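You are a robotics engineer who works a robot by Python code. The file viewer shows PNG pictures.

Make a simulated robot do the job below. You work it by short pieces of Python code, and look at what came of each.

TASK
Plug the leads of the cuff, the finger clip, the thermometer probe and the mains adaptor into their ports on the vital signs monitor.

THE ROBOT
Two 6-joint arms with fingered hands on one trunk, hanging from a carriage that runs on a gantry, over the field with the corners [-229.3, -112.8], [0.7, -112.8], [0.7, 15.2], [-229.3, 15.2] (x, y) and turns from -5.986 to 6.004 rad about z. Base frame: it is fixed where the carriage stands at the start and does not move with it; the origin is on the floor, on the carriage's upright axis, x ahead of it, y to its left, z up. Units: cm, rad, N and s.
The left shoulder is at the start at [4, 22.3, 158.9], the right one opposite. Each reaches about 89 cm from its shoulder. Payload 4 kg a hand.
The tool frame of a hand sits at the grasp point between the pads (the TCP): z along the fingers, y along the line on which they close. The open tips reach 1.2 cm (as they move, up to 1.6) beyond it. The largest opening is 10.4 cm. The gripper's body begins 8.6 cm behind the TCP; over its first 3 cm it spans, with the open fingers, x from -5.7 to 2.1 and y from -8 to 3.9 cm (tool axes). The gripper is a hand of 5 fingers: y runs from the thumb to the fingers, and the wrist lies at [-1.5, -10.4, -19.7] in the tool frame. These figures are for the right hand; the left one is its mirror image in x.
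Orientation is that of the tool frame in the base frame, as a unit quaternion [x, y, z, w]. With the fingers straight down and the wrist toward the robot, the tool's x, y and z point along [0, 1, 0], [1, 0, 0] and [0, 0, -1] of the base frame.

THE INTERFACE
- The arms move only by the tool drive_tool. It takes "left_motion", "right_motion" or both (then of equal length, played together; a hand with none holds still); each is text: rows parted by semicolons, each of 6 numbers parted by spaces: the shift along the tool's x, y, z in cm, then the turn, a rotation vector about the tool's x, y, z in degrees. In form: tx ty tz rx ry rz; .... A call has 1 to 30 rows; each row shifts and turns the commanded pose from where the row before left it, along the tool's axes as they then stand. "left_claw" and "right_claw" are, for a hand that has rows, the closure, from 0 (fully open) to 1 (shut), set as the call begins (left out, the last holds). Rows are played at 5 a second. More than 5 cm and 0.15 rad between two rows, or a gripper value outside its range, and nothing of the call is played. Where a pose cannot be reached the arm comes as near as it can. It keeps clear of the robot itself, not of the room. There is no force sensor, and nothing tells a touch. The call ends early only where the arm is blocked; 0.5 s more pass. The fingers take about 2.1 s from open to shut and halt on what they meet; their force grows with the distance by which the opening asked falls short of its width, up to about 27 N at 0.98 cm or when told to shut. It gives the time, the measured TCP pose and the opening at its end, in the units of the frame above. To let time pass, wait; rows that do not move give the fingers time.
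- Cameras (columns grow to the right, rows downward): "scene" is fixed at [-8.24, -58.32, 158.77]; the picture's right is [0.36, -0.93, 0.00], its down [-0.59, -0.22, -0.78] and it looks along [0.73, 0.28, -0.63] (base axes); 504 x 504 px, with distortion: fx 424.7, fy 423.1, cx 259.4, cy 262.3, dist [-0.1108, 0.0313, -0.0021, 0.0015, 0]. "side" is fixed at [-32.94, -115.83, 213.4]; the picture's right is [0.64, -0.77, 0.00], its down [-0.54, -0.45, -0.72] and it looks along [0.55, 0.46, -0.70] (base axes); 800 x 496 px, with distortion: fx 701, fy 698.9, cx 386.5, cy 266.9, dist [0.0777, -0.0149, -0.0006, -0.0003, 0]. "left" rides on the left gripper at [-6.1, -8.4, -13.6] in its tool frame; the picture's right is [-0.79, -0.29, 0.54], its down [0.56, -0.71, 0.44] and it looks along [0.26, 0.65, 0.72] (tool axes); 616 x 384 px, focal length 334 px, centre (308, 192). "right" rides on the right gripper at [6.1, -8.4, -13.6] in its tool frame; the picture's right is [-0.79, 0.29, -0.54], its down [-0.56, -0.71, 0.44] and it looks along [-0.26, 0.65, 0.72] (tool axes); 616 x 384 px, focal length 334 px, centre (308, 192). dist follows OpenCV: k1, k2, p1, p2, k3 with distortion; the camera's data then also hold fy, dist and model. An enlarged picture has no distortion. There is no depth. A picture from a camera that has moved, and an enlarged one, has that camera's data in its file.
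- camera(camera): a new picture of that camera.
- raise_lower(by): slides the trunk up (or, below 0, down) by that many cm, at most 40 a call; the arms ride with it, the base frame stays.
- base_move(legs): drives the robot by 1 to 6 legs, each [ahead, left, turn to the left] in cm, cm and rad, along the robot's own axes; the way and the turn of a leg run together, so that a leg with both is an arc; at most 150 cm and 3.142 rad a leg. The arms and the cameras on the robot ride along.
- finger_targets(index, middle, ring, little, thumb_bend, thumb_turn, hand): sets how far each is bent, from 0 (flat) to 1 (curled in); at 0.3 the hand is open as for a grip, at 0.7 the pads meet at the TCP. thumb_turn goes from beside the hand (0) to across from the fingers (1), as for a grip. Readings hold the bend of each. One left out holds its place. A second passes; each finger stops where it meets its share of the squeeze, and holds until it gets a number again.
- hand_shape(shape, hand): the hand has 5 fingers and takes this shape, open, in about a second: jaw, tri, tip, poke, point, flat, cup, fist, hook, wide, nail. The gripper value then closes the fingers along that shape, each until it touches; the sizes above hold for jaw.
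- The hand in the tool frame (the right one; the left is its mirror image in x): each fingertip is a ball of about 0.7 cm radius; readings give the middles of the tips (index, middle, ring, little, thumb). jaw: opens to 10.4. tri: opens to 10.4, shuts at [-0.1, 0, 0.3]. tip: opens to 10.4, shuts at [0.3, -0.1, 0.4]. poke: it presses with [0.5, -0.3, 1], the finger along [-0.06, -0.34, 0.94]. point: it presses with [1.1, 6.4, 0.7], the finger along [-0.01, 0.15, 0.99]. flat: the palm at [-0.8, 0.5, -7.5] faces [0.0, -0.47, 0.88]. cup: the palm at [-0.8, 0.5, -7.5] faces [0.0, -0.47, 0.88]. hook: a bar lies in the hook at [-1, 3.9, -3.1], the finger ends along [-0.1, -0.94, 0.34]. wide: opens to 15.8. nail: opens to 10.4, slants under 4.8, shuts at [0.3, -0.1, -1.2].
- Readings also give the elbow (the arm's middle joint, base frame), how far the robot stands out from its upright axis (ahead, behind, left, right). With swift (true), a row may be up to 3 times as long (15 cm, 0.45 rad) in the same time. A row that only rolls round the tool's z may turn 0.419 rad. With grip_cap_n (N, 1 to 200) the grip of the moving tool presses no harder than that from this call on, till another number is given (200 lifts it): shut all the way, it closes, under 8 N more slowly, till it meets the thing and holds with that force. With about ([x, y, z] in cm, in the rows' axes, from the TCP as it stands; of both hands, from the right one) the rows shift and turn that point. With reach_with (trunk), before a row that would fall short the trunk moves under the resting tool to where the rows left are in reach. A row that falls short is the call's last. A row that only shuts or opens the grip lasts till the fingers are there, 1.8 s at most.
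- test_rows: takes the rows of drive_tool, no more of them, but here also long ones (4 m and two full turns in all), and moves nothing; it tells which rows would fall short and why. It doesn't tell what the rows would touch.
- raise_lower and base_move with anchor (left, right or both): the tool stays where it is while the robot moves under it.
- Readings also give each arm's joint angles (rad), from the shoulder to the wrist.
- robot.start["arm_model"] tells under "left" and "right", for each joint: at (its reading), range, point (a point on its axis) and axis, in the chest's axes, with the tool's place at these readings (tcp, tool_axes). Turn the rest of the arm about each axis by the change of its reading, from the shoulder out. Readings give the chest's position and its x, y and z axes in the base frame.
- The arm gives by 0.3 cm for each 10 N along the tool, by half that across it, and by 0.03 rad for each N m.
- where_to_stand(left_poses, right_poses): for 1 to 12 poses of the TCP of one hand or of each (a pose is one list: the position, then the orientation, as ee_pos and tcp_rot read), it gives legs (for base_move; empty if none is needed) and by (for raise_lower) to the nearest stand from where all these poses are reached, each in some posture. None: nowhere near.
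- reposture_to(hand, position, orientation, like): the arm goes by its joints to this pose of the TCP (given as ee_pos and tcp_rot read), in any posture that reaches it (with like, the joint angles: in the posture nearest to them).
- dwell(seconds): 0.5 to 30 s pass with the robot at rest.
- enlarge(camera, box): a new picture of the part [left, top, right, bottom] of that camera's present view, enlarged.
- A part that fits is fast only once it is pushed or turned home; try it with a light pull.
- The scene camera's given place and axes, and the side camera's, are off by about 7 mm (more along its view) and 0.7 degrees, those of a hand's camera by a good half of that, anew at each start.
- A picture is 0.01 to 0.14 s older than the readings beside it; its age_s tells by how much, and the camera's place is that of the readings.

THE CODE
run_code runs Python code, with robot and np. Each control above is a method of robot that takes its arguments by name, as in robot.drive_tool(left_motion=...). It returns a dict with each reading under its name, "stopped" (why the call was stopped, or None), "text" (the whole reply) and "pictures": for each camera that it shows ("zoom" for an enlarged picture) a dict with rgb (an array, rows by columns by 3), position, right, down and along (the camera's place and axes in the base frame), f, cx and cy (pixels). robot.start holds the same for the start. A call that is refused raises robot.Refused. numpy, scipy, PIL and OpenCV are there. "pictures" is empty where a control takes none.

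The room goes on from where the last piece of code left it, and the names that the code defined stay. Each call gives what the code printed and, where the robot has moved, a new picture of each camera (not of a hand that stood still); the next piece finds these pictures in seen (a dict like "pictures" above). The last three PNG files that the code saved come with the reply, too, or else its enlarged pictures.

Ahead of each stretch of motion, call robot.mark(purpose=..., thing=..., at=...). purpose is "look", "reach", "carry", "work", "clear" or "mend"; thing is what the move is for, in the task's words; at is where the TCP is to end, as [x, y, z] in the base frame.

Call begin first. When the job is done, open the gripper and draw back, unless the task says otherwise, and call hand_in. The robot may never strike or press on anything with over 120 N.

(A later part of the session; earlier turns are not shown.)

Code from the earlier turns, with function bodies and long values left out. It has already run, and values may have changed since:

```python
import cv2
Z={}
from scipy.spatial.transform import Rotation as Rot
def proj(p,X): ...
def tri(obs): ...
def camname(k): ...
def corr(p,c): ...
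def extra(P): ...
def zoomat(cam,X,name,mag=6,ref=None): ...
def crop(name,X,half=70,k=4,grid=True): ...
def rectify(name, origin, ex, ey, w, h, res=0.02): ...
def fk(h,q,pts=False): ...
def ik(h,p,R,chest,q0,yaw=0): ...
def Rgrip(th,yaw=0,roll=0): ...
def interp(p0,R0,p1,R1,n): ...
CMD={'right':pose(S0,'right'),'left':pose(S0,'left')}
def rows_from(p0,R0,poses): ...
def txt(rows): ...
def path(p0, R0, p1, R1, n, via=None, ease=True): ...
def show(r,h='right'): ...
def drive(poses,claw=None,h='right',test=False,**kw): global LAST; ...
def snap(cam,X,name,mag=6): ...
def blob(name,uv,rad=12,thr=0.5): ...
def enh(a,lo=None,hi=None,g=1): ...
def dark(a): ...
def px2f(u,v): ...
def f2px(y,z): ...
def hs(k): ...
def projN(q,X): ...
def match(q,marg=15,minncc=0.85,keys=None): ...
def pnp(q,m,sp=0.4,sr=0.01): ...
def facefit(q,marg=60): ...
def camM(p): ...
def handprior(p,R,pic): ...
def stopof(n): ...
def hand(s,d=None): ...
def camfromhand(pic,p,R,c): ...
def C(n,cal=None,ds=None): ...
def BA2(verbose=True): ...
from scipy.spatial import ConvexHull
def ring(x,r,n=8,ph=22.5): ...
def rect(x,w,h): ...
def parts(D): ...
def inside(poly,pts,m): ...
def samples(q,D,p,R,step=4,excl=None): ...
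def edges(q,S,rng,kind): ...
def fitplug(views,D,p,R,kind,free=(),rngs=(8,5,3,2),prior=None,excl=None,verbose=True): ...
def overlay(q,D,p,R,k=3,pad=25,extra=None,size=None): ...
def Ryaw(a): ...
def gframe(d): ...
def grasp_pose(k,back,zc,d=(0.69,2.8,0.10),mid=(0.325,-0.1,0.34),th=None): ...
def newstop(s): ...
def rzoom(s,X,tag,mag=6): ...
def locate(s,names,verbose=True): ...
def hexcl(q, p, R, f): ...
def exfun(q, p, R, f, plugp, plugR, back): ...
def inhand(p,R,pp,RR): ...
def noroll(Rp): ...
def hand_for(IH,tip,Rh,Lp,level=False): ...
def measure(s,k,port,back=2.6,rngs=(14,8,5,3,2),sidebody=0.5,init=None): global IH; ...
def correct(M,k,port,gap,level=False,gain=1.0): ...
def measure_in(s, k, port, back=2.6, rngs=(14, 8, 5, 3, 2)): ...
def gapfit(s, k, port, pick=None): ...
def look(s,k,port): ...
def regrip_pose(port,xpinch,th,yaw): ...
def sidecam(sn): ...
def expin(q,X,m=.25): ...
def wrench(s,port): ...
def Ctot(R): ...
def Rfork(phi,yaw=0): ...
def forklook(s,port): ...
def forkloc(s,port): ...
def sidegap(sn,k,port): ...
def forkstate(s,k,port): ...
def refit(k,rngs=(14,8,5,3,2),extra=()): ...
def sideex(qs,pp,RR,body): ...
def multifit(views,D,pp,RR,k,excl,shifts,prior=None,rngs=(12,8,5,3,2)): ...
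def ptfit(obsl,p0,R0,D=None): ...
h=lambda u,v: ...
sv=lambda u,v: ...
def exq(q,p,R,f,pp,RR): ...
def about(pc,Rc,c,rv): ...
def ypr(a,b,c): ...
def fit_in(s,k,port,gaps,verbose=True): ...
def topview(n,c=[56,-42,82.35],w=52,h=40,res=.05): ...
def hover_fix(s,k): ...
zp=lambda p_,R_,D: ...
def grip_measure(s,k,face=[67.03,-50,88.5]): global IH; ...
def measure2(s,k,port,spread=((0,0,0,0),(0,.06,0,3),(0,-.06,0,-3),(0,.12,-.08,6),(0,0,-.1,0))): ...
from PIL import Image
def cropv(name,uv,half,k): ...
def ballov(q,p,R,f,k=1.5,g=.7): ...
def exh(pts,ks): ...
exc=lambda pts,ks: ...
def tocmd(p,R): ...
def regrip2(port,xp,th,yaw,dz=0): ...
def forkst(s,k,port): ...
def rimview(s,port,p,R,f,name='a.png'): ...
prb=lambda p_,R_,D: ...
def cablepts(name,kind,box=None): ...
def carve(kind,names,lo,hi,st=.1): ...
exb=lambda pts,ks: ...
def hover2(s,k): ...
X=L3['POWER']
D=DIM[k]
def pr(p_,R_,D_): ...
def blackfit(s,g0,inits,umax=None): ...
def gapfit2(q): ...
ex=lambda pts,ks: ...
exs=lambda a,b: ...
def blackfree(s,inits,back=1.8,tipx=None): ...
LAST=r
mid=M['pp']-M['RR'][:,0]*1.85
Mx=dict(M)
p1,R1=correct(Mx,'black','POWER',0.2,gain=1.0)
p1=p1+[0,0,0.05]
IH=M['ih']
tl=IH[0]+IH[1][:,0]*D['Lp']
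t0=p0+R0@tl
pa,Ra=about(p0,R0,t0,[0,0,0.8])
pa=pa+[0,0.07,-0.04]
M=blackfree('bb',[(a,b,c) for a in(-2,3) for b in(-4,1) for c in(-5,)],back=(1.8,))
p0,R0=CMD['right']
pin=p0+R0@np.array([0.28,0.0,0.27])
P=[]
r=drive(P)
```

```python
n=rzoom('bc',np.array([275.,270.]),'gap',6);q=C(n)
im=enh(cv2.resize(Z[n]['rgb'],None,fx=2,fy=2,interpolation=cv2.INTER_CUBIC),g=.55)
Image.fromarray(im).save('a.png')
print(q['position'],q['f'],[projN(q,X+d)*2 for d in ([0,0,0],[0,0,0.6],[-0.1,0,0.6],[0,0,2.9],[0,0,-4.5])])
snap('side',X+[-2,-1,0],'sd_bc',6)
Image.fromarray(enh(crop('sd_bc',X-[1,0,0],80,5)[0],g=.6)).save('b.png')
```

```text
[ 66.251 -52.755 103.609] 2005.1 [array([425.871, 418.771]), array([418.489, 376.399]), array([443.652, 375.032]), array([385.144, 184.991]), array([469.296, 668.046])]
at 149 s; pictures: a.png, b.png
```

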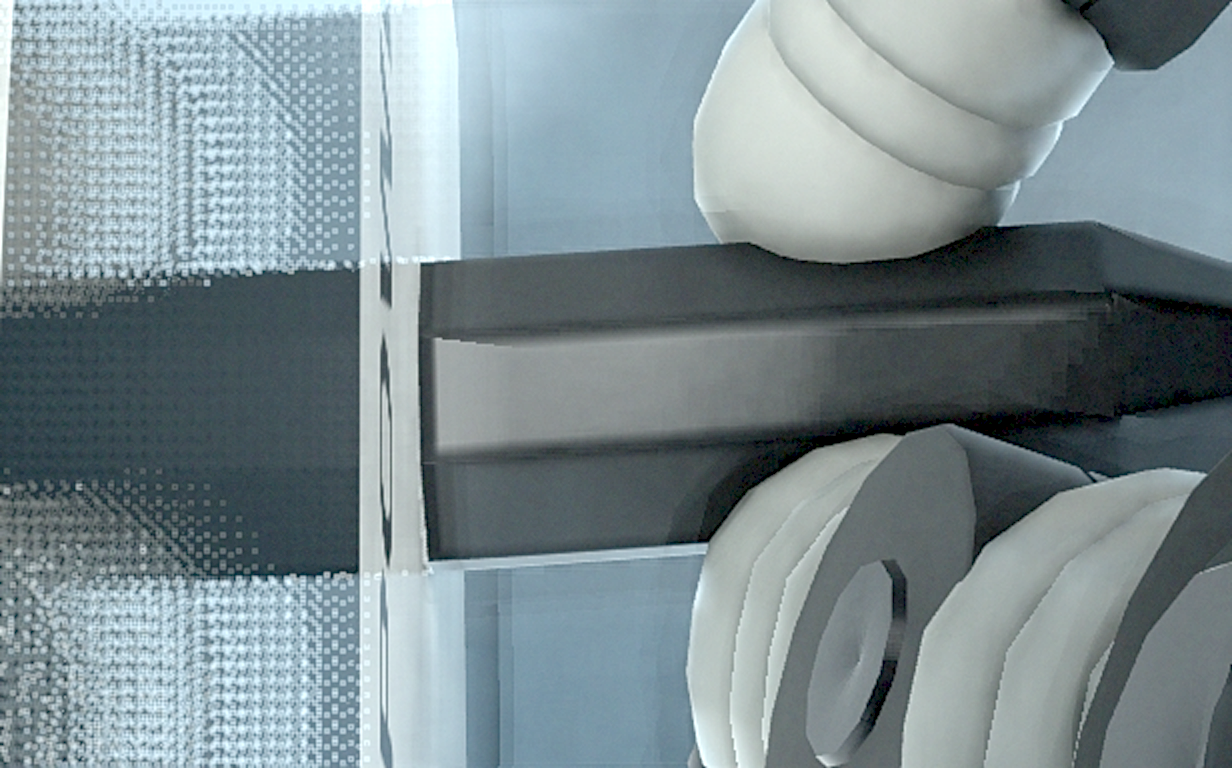

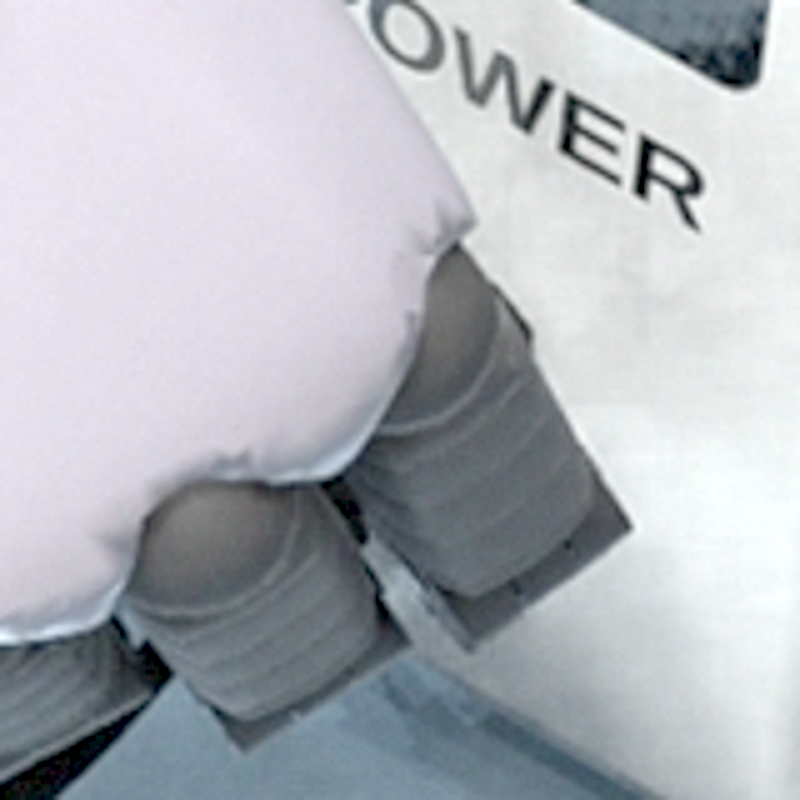

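```python
p0,R0=CMD['right'];pin=p0+R0@np.array([0.22,0.0,0.3])
def Q(x,y,z,yw):
    a,b=about(p0,R0,pin,[0,0,yw]);return (a+[x,y,z],b)
P=[Q(0.08,0.06,0,-0.5),Q(0.15,0.1,0,-1),Q(0.15,0.1,0,-1),Q(-0.2,-0.05,-0.07,0.3),Q(-0.6,-0.2,-0.15,1.5),Q(-0.9,-0.28,-0.2,2.2)]
robot.mark(purpose='work',thing='mains adaptor plug: press home and check with a light pull',at=[float(v) for v in P[-1][0]])
r=drive(P);print(r['chest axes'][0])
newstop('bd');n=rzoom('bd',np.array([275.,270.]),'gap',6);q=C(n)
im=enh(cv2.resize(Z[n]['rgb'],None,fx=2,fy=2,interpolation=cv2.INTER_CUBIC),g=.55)
Image.fromarray(im).save('a.png')
print(q['position'],[projN(q,X+d)*2 for d in ([0,0,0],[0,0,0.6],[-0.1,0,0.6],[0,0,2.9],[0,0,-4.5])])
```

```text
t 150.2 stopped None pos [ 64.8  -57.31  87.4 ] err [-0.057  0.202  0.203] roterr [ 0.09 -0.18  0.9 ] w 0.8
  index [0.6  0.99 0.44] thumb [ 0.04 -1.    0.21] world [ 65.162 -58.454  87.091] [ 65.273 -56.404  87.427] chest [-0.15, 0.03, 122.89] q [0.784, 0.358, 0.0, 0.869, -0.279, -1.358, 1.925]
[1.0, 0.0006, 0.0001]
[ 65.619 -52.673 103.546] [array([381.513, 386.176]), array([370.519, 342.84 ]), array([395.661, 342.457]), array([320.846, 147.04 ]), array([446.175, 641.061])]
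at 150 s; pictures: scene, side, a.png
```

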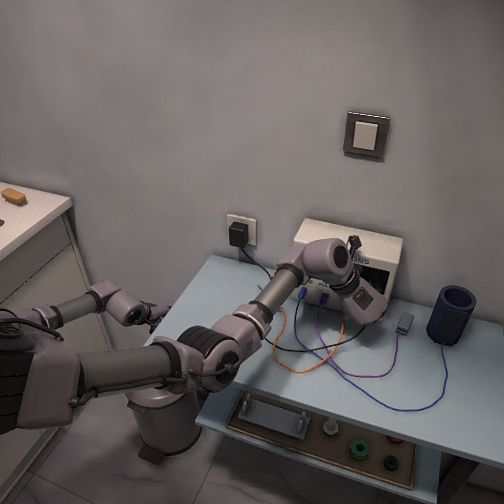

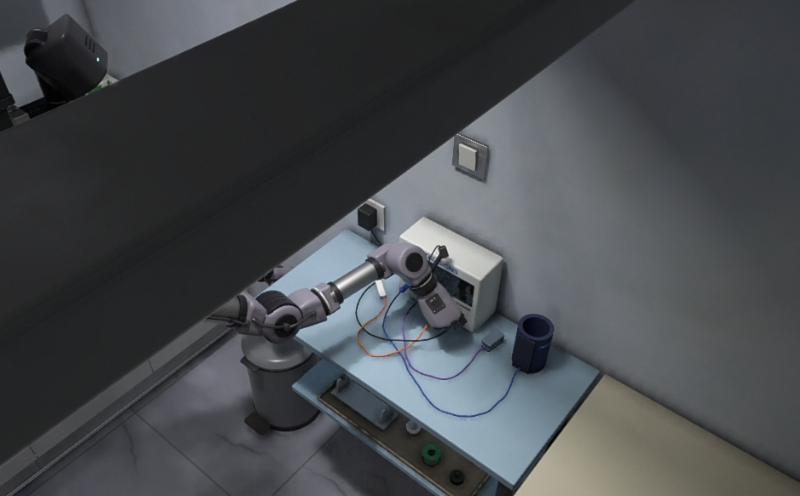

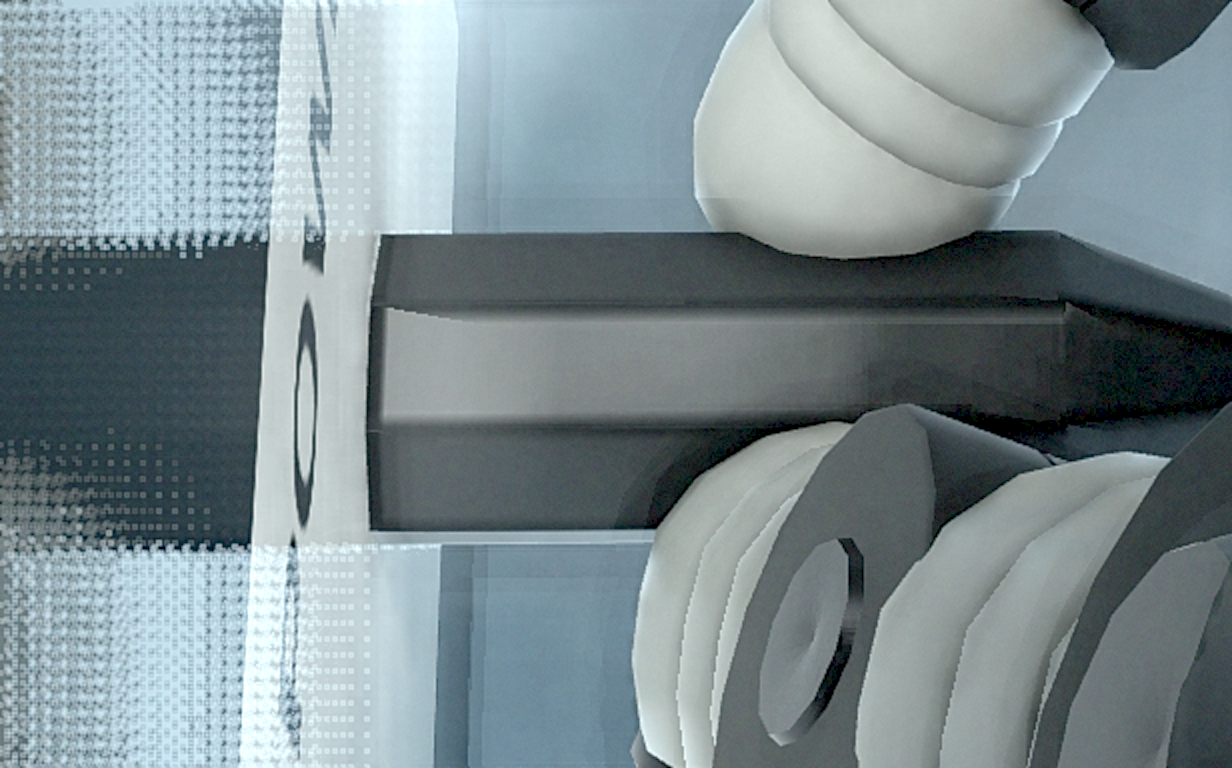

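```python
print([k_ for k_ in Z if k_[:2] in('sd','sc')][:40])
snap('side',np.array([64,-33,83]),'sd_pr',6);snap('scene',np.array([64,-33,83]),'sc_pr',6)
Z['sd_start']=robot.start['pictures']['side'];Z['sc_start']=robot.start['pictures']['scene']
Z['sd_now']=robot.camera(camera='side')['pictures']['side'];Z['sc_now']=robot.camera(camera='scene')['pictures']['scene']
a=np.hstack([topview('sd_start',[60,-48,83],70,44,.1),topview('sd_now',[60,-48,83],70,44,.1)])
b=np.hstack([topview('sc_start',[60,-48,83],70,44,.1),topview('sc_now',[60,-48,83],70,44,.1)])
Image.fromarray(enh(np.vstack([a,b]),g=.8)).save('a.png')
Image.fromarray(np.hstack([enh(topview('sd_pr',[64,-33,83.5],20,20,.03),g=.8),enh(topview('sc_pr',[64,-33,83.5],20,20,.03),g=.8)])).save('b.png')
```

```text
['sd_plugs', 'sc_hand', 'sd_hand', 'sc_lhand', 'sd_left', 'sd_right', 'sc_left', 'sc_right', 'sc_bp', 'sc_ok', 'sc_hand2', 'sd_hand2', 'sc_cam', 'sc_bin', 'sd_bin', 'sd_C_hand', 'sd_face', 'sc_faceL', 'sc_faceR', 'sd_pblade', 'sd_blue', 'sd_E', 'sd_F', 'sd_G', 'sd_H', 'sd_I', 'sc_I', 'sd_L', 'sd_U', 'sd_V', 'sd_W', 'sd_X', 'sd_Y', 'sd_tmp', 'sc_tmp', 'sd_a', 'sd_b', 'sd_c', 'sd_d', 'sd_e']
at 150 s; pictures: a.png, b.png
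```

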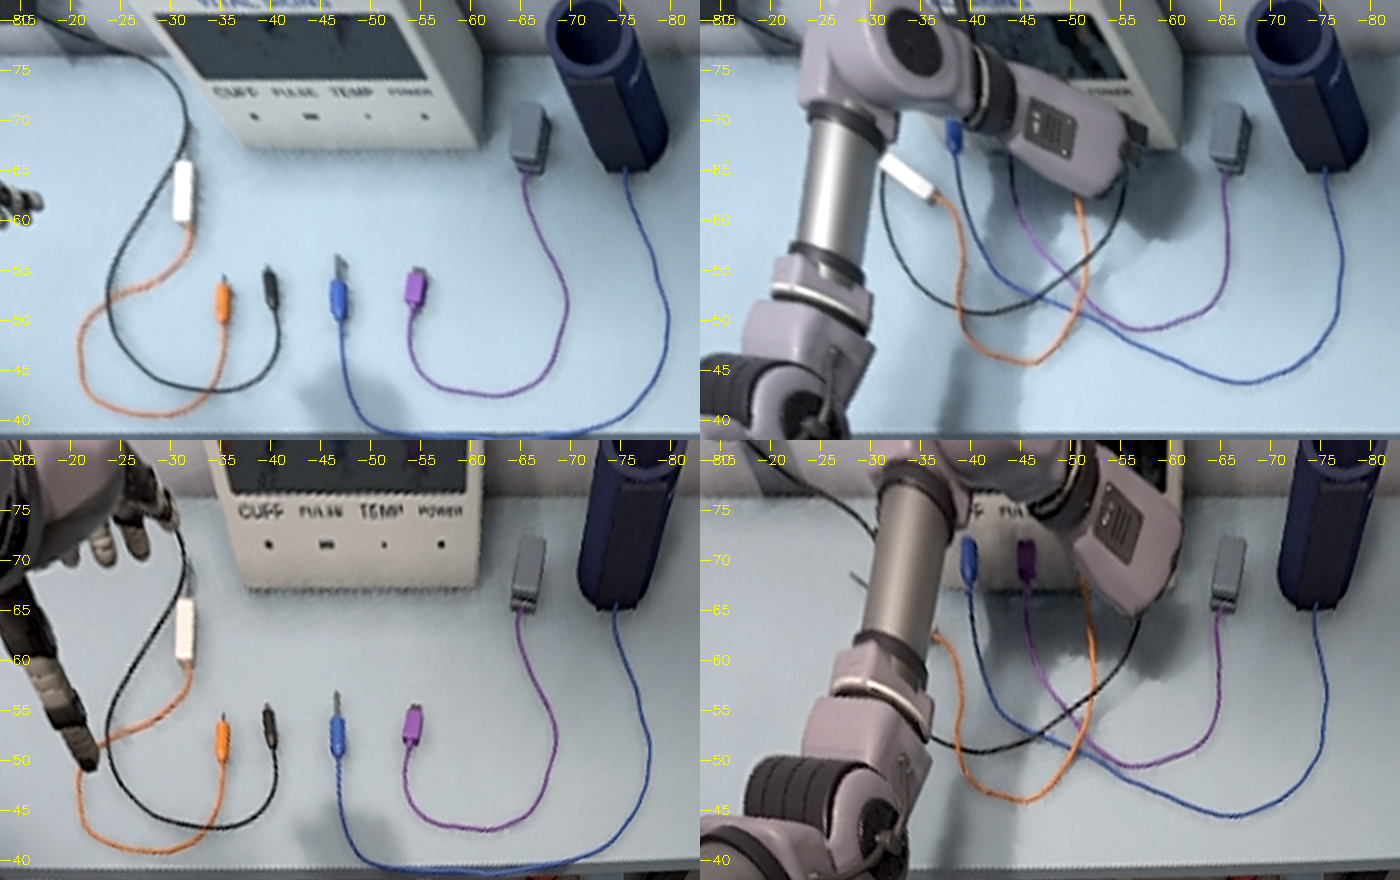

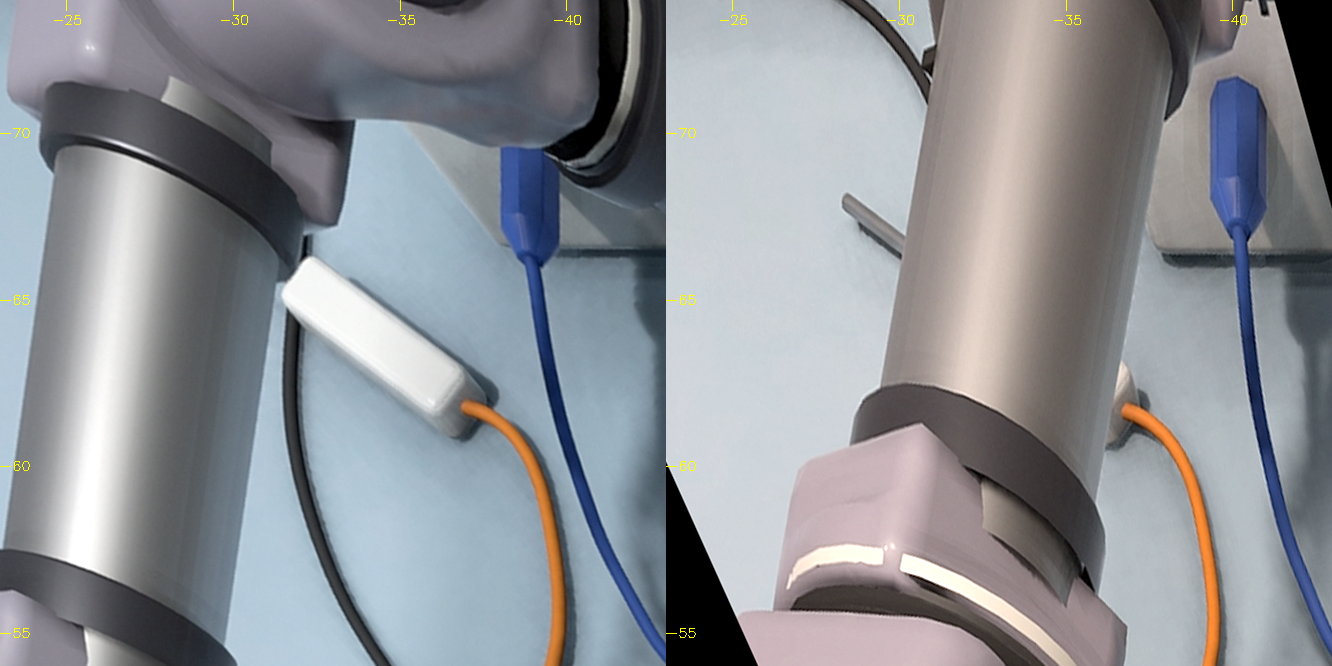

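```python
def boxverts(L,W,H,r=.3):
    sph=np.vstack([ring(r*np.sin(a),r*np.cos(a),12,0) for a in np.radians([-90,-60,-30,0,30,60,90])])
    cs=np.array([[x*(L/2-r),y*(W/2-r),z*(H/2-r)] for x in(-1,1) for y in(-1,1) for z in(-1,1)])
    return (cs[:,None]+sph[None]).reshape(-1,3)
def probeov(name,c,Rp,dims,size=500,pad=40,q=None):
    q=q or C(name);u=projN(q,boxverts(*dims)@Rp.T+c);tp=projN(q,np.array([c+Rp[:,0]*dims[0]/2,c+Rp[:,0]*(dims[0]/2+4)]))
    al=np.vstack([u,tp]);H,W=q['rgb'].shape[:2];lo=np.maximum(al.min(0)-pad,0).astype(int);hi=np.minimum(al.max(0)+pad,[W,H]).astype(int);k_=min(size/(hi-lo))
    im=enh(cv2.resize(q['rgb'][lo[1]:hi[1],lo[0]:hi[0]],None,fx=k_,fy=k_,interpolation=cv2.INTER_CUBIC),g=.9).copy()
    cv2.polylines(im,[((u[ConvexHull(u).vertices]-lo)*k_).round().astype(np.int32)],True,(255,0,0),1);cv2.polylines(im,[((tp-lo)*k_).round().astype(np.int32)],False,(0,255,0),1)
    o=np.zeros((size,size,3),np.uint8);o[:im.shape[0],:im.shape[1]]=im[:size,:size];return o
dims=(6.3,1.8,1.8)
ims=[probeov(n,np.array([63.6,-33.4,83.25]),ypr(37,-4,0),dims) for n in('r_an_full','sd_o2','sc_o2')]
ims2=[probeov(n,np.array([63.2,-31.7,83.05]),ypr(0,0,0),dims) for n in('sd_left','sc_left')]+[probeov('sd_pr',np.array([63.4,-34.4,83.25]),ypr(55,-4,0),dims)]
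Image.fromarray(np.vstack([np.hstack(ims),np.hstack(ims2)])).save('a.png')
```

```text
at 150 s; pictures: a.png
```

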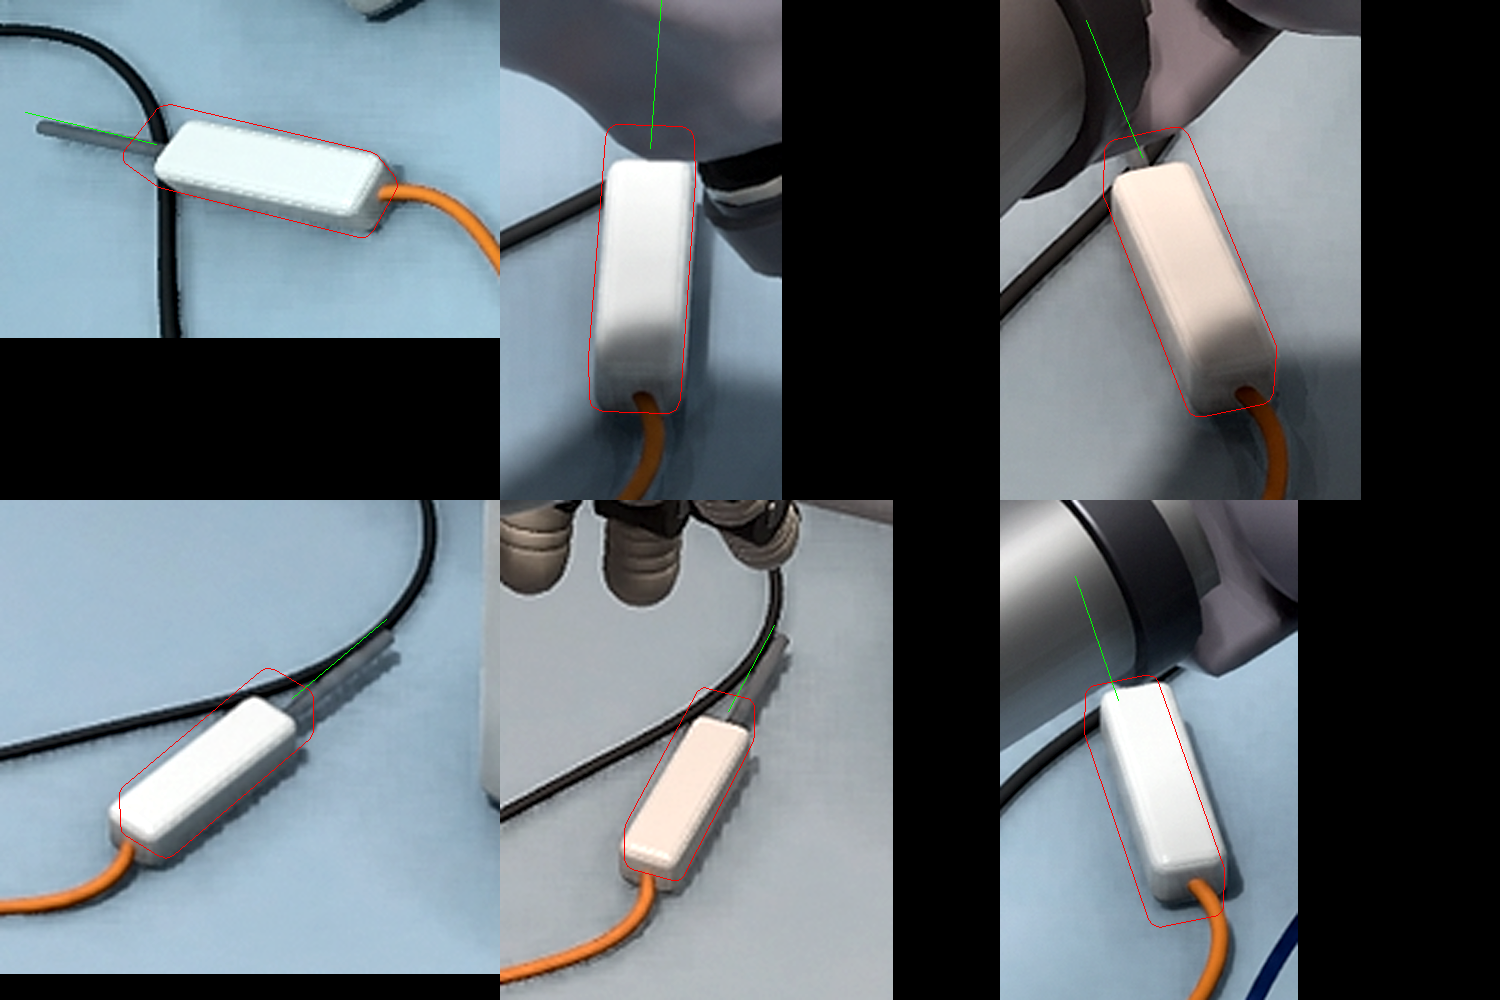

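```python
def tp2(n1,uv1,n2,uv2): return tri([(C(n1),uv1),(C(n2),uv2)])
dims=(6.0,1.7,1.4)
ims=[probeov(n,np.array([63.35,-33.55,82.86]),ypr(36,0,0),dims) for n in('r_an_full','sd_o2','sc_o2')]
ims2=[probeov(n,np.array([62.7,-31.8,82.86]),ypr(-1,0,0),dims) for n in('sd_left','sc_left')]+[probeov('sd_pr',np.array([63.95,-34.55,82.86]),ypr(55,0,0),dims)]
Image.fromarray(np.vstack([np.hstack(ims),np.hstack(ims2)])).save('a.png')
```

```text
at 150 s; pictures: a.png
```

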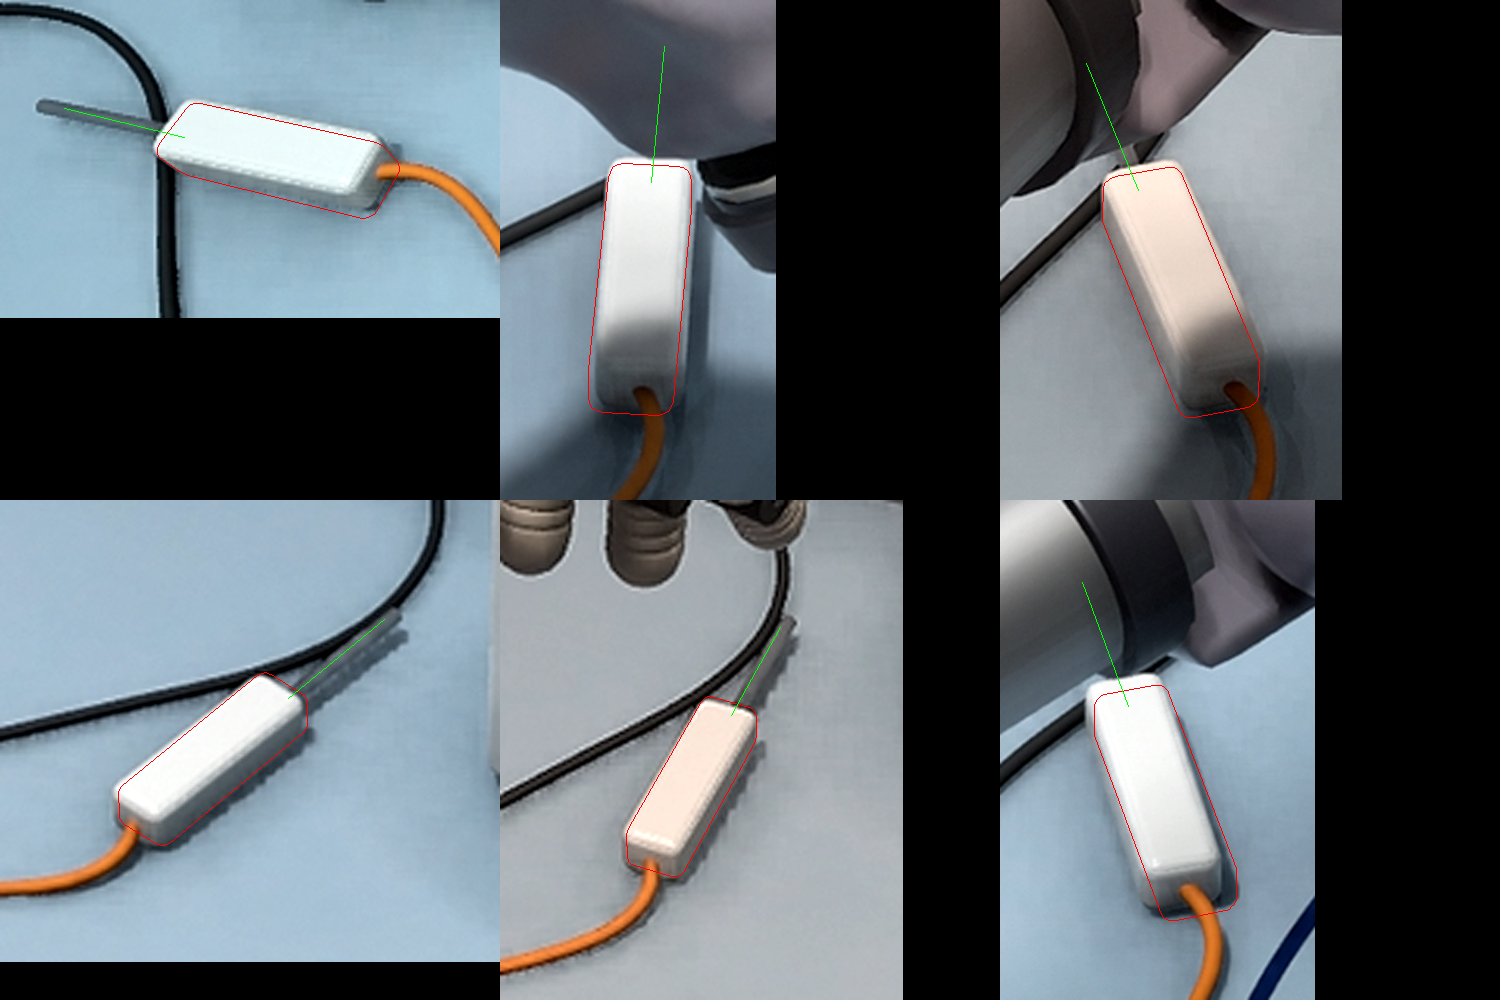

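```python
HP={'idx':([0.72,2.1,0.45],.75),'dip':([0.9,3.2,-1.1],.9),'pip':([1.0,3.8,-2.9],1.1),'mcp':([1.2,2.9,-6.8],1.3),'mk':([-1,3.0,-3.8],1.15),'rk':([-2.9,2.3,-4.0],1.1),'lk':([-4.8,1.5,-5.0],1.0),'mb':([-1,2.8,-7],1.3),'lb':([-4.7,1.8,-8],1.3),
    'th':([0,-2.2,0.3],.75),'tip':([0,-2.9,-1.4],.9),'tm':([0,-3.3,-4.2],1.2),'tb':([0.3,-2.8,-8],1.7),'cam':([6.3,-9.2,-14.6],1.6),'w':([-1.5,-10.4,-19.7],6.5)}
def dbox(P,lo,hi): return np.linalg.norm(np.maximum(np.maximum(np.array(lo)-P,P-np.array(hi)),0))
OB={'mon':([67.03,-61.2,82],[77,-37.6,101.4]),'blue':([63.4,-41.8,86.3],[67,-40.3,87.8]),'purple':([63.5,-47.4,86.4],[67,-45.7,87.7]),'orange':([63.4,-52.7,86.4],[67,-51.4,87.7]),'bluecab':([58.5,-41.4,85.5],[63.4,-40.8,87.3]),'wall':([76,-100,0],[90,50,200])}
def clear(P):
    for o,(lo,hi) in OB.items():
        b=min(((dbox(p_+R_@np.array(c_),lo,hi)-r_,i,n_) for i,(p_,R_) in enumerate(P) for n_,(c_,r_) in HP.items()));print('  ',o,round(b[0],2),b[1:],end=';')
    print()
PC=np.array([63.9,-34.25,82.9]);PY=53
def probe_grasp(PC,PY,yaw=27,ahead=0.5,z=83.2):
    Rt=Rgrip(40,yaw,5)@gframe((0.72,3.05,0.1)).T
    c=PC+Ryaw(PY)[:,0]*ahead;c[2]=z
    return c-Rt@np.array([0.31,-0.1,0.35]),Rt
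pg,Rg=probe_grasp(PC,PY)
OFF2=np.array([-0.2,0.08,0.15]);OFFR2=Rot.from_rotvec(np.radians([0.25,0,0.8])).as_matrix()
print('grasp');clear([(pg+[0,0,z],Rg) for z in (3,2,1,0)])
ph_=pg-OFF2+[-1.0,0.8,3.6];Rh_=OFFR2.T@Rg
p0,R0=CMD['right']
pa=p0+[0.12,0,0];pb_=p0+[-0.05,0,0.5];pc_=p0+[-0.6,0,1.8]
P=[(pa,R0),(pa,R0),(pb_,R0),(pc_,R0)]+path(pc_,R0,ph_,Rh_,13,via=[pc_+[-2.5,0.5,3.5],np.array([57.5,-38,94.0]),ph_+[-1.5,1.0,4.0]],ease=False)
clear(P);drive(P,test=True)
for pp_,RR_ in P[3::2]: print(pp_.round(1),(pp_+RR_@[-4.8,1.5,-5.0]).round(1))
```

```text
grasp
   mon 1.42 (0, 'dip');   blue 0.68 (1, 'pip');   purple 5.78 (3, 'mcp');   orange 11.33 (3, 'mcp');   bluecab 0.44 (3, 'mb');   wall 10.1 (0, 'idx');
   mon 0.38 (0, 'th');   blue 1.61 (16, 'pip');   purple 3.91 (9, 'idx');   orange 1.6 (0, 'tip');   bluecab 2.25 (16, 'pip');   wall 8.16 (0, 'cam');
max step 3.073233946040069 0.047396397437319125
every row is in reach
right fingertips at the last pose, as now bent (base frame): [[63.4, -34.2, 86.7], [58.3, -35.0, 90.7], [56.6, -35.3, 90.2], [55.0, -35.3, 89.7], [62.3, -32.4, 86.9]]
[ 64.3 -57.5  89. ] [ 57.5 -56.9  91. ]
[ 62.6 -55.   90.8] [ 55.7 -55.1  92.6]
[ 61.2 -49.8  91.9] [ 54.3 -50.4  93.4]
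[ 60.4 -43.7  92.1] [ 53.5 -45.   93.4]
[ 60.5 -38.4  91.5] [ 53.7 -40.3  92.6]
[ 61.3 -34.8  90. ] [ 54.7 -37.3  90.9]
[ 62.5 -33.3  87.9] [ 56.1 -36.4  88.6]
at 150 s; pictures: scene, side
```

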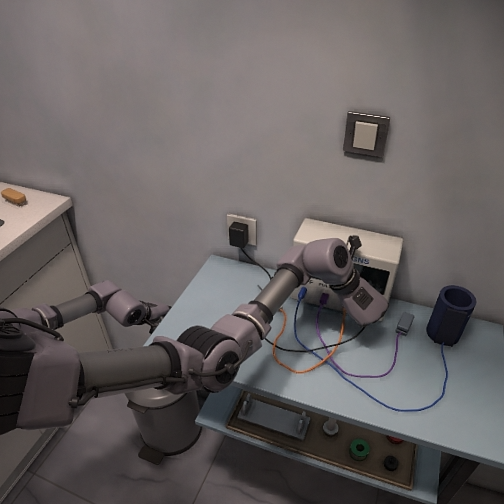

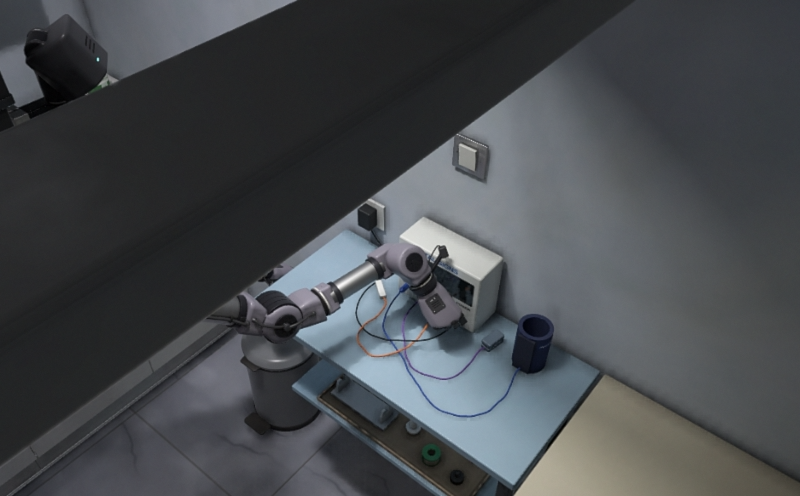

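```python
def probe_grasp(PC,PY,yaw=26,ahead=0.7,z=83.2):
    Rt=Rgrip(37.5,yaw,4)@gframe((0.72,3.05,0.1)).T
    c=PC+Ryaw(PY)[:,0]*ahead;c[2]=z
    return c-Rt@np.array([0.31,-0.1,0.35]),Rt
pg,Rg=probe_grasp(PC,PY);clear([(pg+[0,0,z],Rg) for z in (3,2,1,0)])
ph_=pg-OFF2+[-0.8,0.7,3.4];Rh_=OFFR2.T@Rg
pa=p0+[0.05,0,0];pb_=p0+[-0.15,0,0.5];pc_=p0+[-0.7,0,1.8]
P=[(pa,R0),(pa,R0),(pb_,R0),(pc_,R0)]
robot.mark(purpose='clear',thing='mains adaptor plug',at=[float(v) for v in pc_])
P+=path(pc_,R0,ph_,Rh_,13,via=[pc_+[-2.5,0.5,3.5],np.array([57.5,-38,94.0]),ph_+[-1.5,1.0,4.0]],ease=False)
robot.mark(purpose='mend',thing='thermometer probe, turned by its lead: let go of the adaptor plug and go to set the probe straight',at=[float(v) for v in pg])
r=drive(P,claw=0.71,grip_cap_n=8)
s='be';newstop(s);ns=[rzoom(s,[67.03,-44,88.5],'left',2.5),rzoom(s,[67.03,-53,88.5],'right',3.5)];locate(s,ns);p,R=hand(s);f=np.array(LAST['right_fingertips'])
n=rzoom(s,PC,'probe',2.2)
snap('side',np.array([65,-49,87]),'sd_be',6);snap('side',np.array([64,-33,83]),'sd_pr2',6);snap('scene',np.array([64,-33,83]),'sc_pr2',6)
dims=(6.0,1.75,1.5)
Image.fromarray(np.hstack([probeov(n_,PC,ypr(PY,0,0),dims,size=520,pad=70) for n_ in(n,'sd_pr2','sc_pr2')])).save('a.png')
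Image.fromarray(enh(Z['sd_be']['rgb'],g=.8)).save('b.png')
print('gaps',[round(sidegap('sd_be',k_,po),3) for k_,po in(('blue','CUFF'),('purple','PULSE'),('orange','TEMP'),('black','POWER'))])
```

```text
mon 1.35 (0, 'dip');   blue 0.92 (1, 'pip');   purple 6.13 (3, 'mcp');   orange 11.71 (3, 'mcp');   bluecab 0.85 (3, 'mb');   wall 10.01 (0, 'idx');
t 155.1 stopped None pos [ 62.78 -33.45  86.7 ] err [-0.527 -0.154  0.171] roterr [ 0.4  -0.05  0.76] w 3.18
  index [0.68 2.08 0.44] thumb [-0.03 -2.25  0.32] world [ 64.066 -35.243  86.362] [ 62.386 -31.216  86.846] chest [-0.17, 0.01, 122.89] q [0.382, 0.03, 0.0, 1.587, -0.33, -1.328, 1.564]
stop be n {'r_be_left': 9, 'r_be_right': 7} rms 0.06 ds [-0.028  0.016 -0.005] [-0.053 -0.003  0.043] 
  true-cmd [-0.523 -0.064  0.211] [ 0.292 -0.052  0.857]
gaps [np.float64(-0.02), np.float64(-0.1), np.float64(-0.02), np.float64(0.01)]
at 155 s; pictures: scene, right, side, a.png, b.png
```

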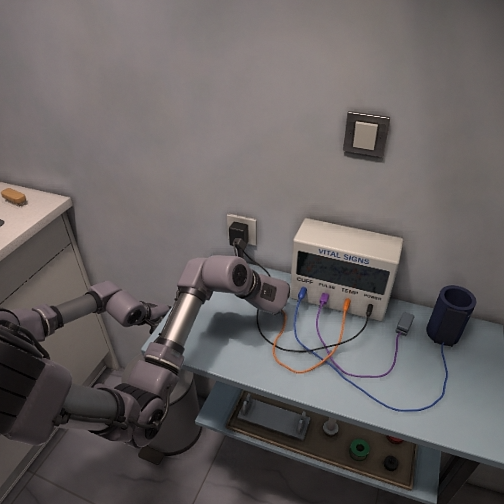

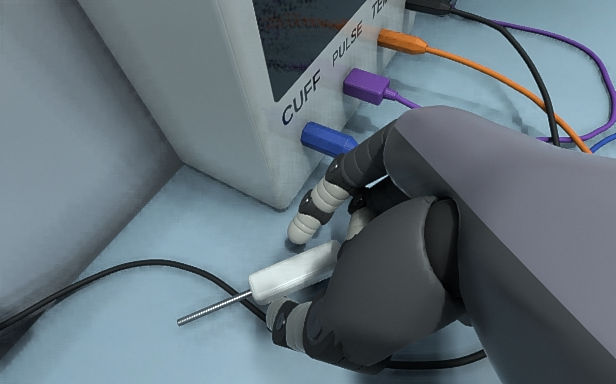

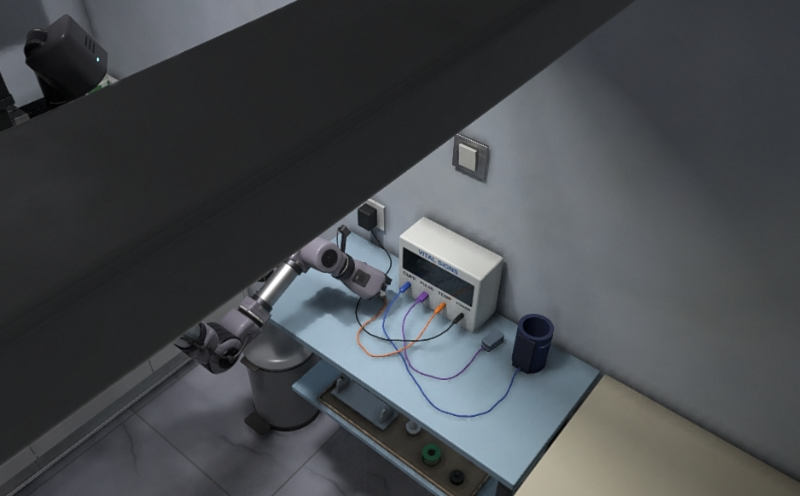

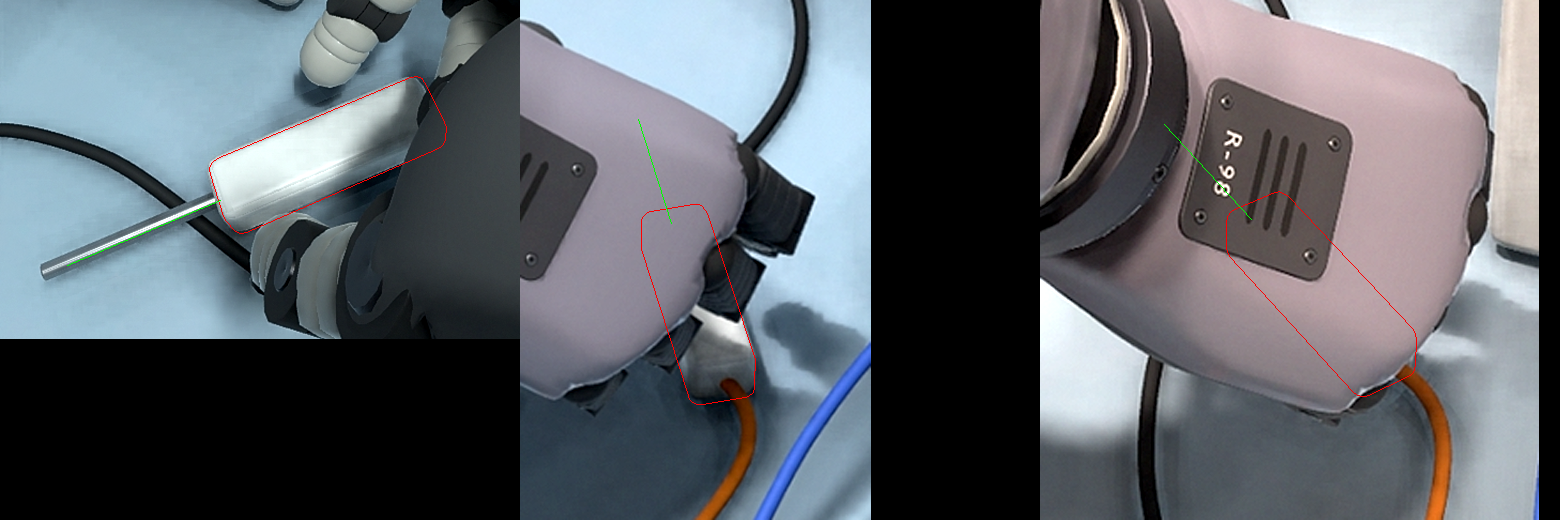

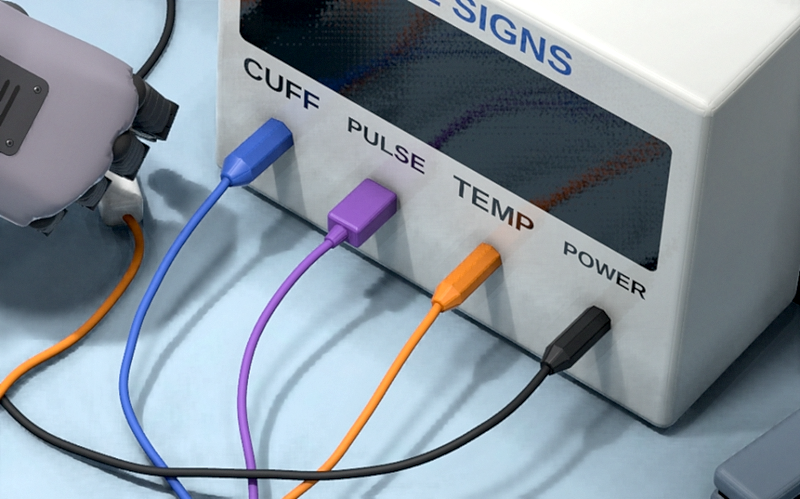

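```python
CMD['right']=(p.copy(),R.copy())
P=path(p,R,pg,Rg,5,via=[pg+[-0.1,0.1,2.4]]);clear(P)
robot.mark(purpose='mend',thing='thermometer probe: take it to turn it back',at=[float(v) for v in pg])
r=drive(P)
s='bf';newstop(s);locate(s,[rzoom(s,[67.03,-44,88.5],'left',2.5)]);p,R=hand(s);f=np.array(LAST['right_fingertips'])
n=rzoom(s,PC,'probe',2.2)
Image.fromarray(probeov(n,PC,ypr(PY,0,0),dims,size=900,pad=70)[:650]).save('a.png')
Bp=Ryaw(PY).T;print('index',Bp@(R@f[0]+p-PC),'thumb',Bp@(R@f[4]+p-PC),LAST['chest axes'])
```

```text
mon 1.35 (4, 'dip');   blue 0.96 (3, 'pip');   purple 6.13 (4, 'mcp');   orange 11.71 (4, 'mcp');   bluecab 0.85 (4, 'mb');   wall 10.01 (4, 'idx');
t 156.4 stopped None pos [ 63.9  -34.09  83.33] err [-0.007 -0.174  0.051] roterr [ 0.19 -0.03 -0.15] w 3.18
  index [0.68 2.08 0.44] thumb [-0.03 -2.25  0.32] world [ 65.183 -35.885  82.991] [ 63.511 -31.856  83.477] chest [-0.19, 0.02, 122.89] q [0.384, 0.044, 0.0, 1.468, -0.328, -1.216, 1.604]
stop bf n {'r_bf_left': 4} rms 0.07 ds [ 0.005  0.058 -0.012] [-0.022  0.002  0.008] 
  true-cmd [ 0.017 -0.122  0.108] [ 0.135  0.013 -0.086]
index [-0.476 -1.997  0.149] thumb [1.732 1.766 0.633] [[1.0, 0.0, -0.0001], [0.0, 1.0, 0.0], [0.0001, 0.0, 1.0]]
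at 156 s; pictures: scene, right, side, a.png
```

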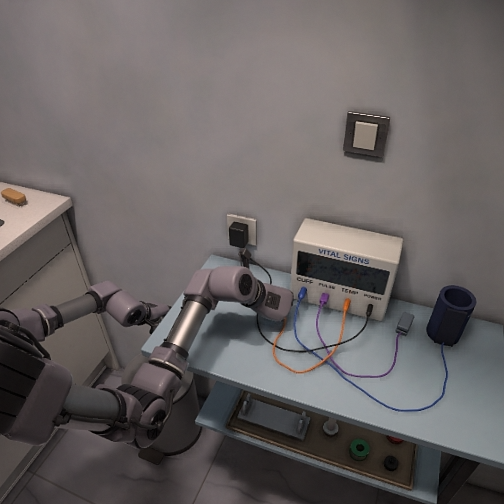

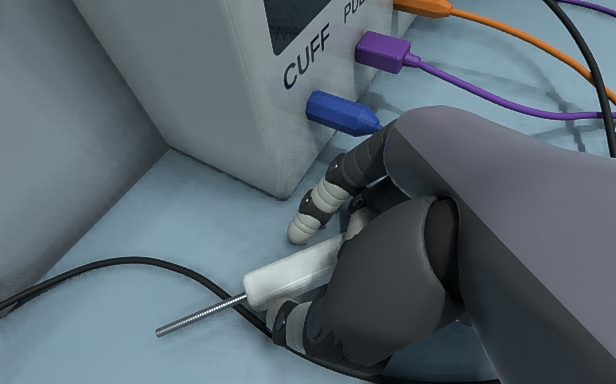

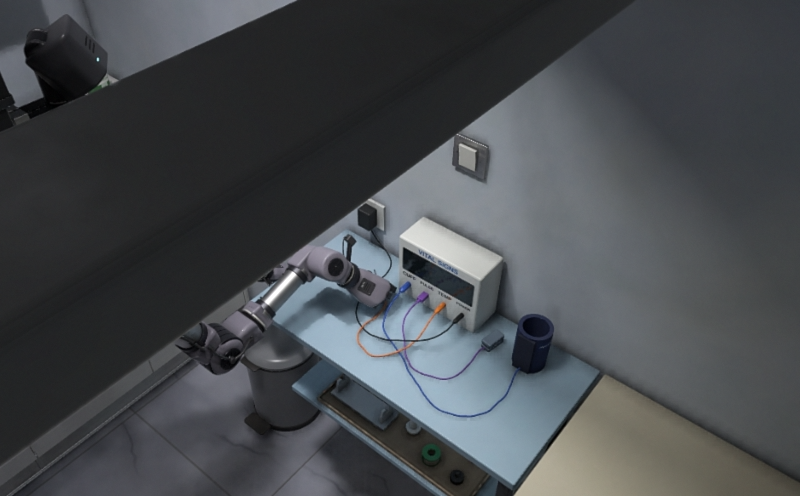

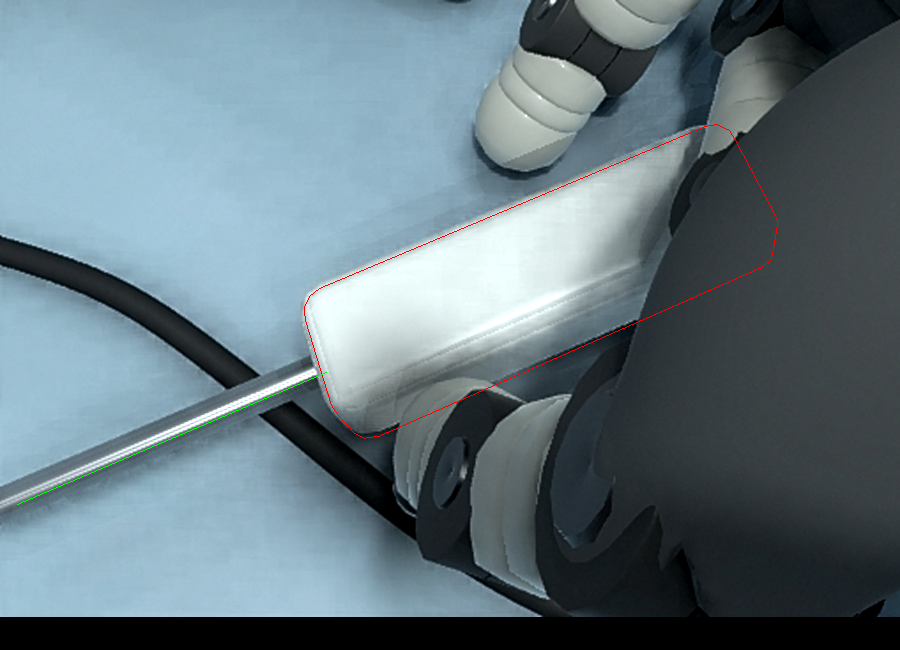

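```python
p0,R0=CMD['right']
p1=p0+[-0.05,0.08,-0.1]
r=drive([(p1,R0)]*3,claw=1.0,grip_cap_n=8)
def probefit(s,PC,PY,cams=()):
    newstop(s);ns=[rzoom(s,[67.03,-44,88.5],'left',2.5),rzoom(s,[67.03,-53,88.5],'right',3.5)];locate(s,ns);p,R=hand(s)
    n=rzoom(s,PC+Ryaw(PY)[:,0]*1.5,'probe',2.0);q=C(n)
    im=topview(n,[PC[0]+1,PC[1],83.7],16,16,.02).copy()
    Image.fromarray(enh(im,g=.8)).save('b.png')
    return n,p,R
n,p,R=probefit('bg',PC,PY);f=np.array(LAST['right_fingertips'])
Image.fromarray(probeov(n,PC,ypr(PY,0,0),dims,size=900,pad=70)[:650]).save('a.png')
print('index',Bp@(R@f[0]+p-PC),'thumb',Bp@(R@f[4]+p-PC),LAST['chest axes'])
```

```text
t 157.4 stopped None pos [ 63.81 -34.02  83.17] err [-0.047 -0.184 -0.009] roterr [ 0.19 -0.03 -0.15] w 2.15
  index [0.74 1.72 0.35] thumb [-0.02 -1.71  0.26] world [ 65.007 -35.492  83.004] [ 63.525 -32.317  83.27 ] chest [-0.18, 0.02, 122.89] q [0.382, 0.042, 0.0, 1.464, -0.332, -1.213, 1.606]
stop bg n {'r_bg_left': 4, 'r_bg_right': 1} rms 0.1 ds [0.039 0.024 0.066] [-0.027  0.002  0.006] 
  true-cmd [ 0.031 -0.122 -0.004] [ 0.12   0.023 -0.066]
index [-0.227 -1.658  0.11 ] thumb [1.413 1.439 0.374] [[1.0, 0.0, 0.0], [0.0, 1.0, 0.0], [0.0, 0.0, 1.0]]
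at 158 s; pictures: scene, right, side, b.png, a.png
```

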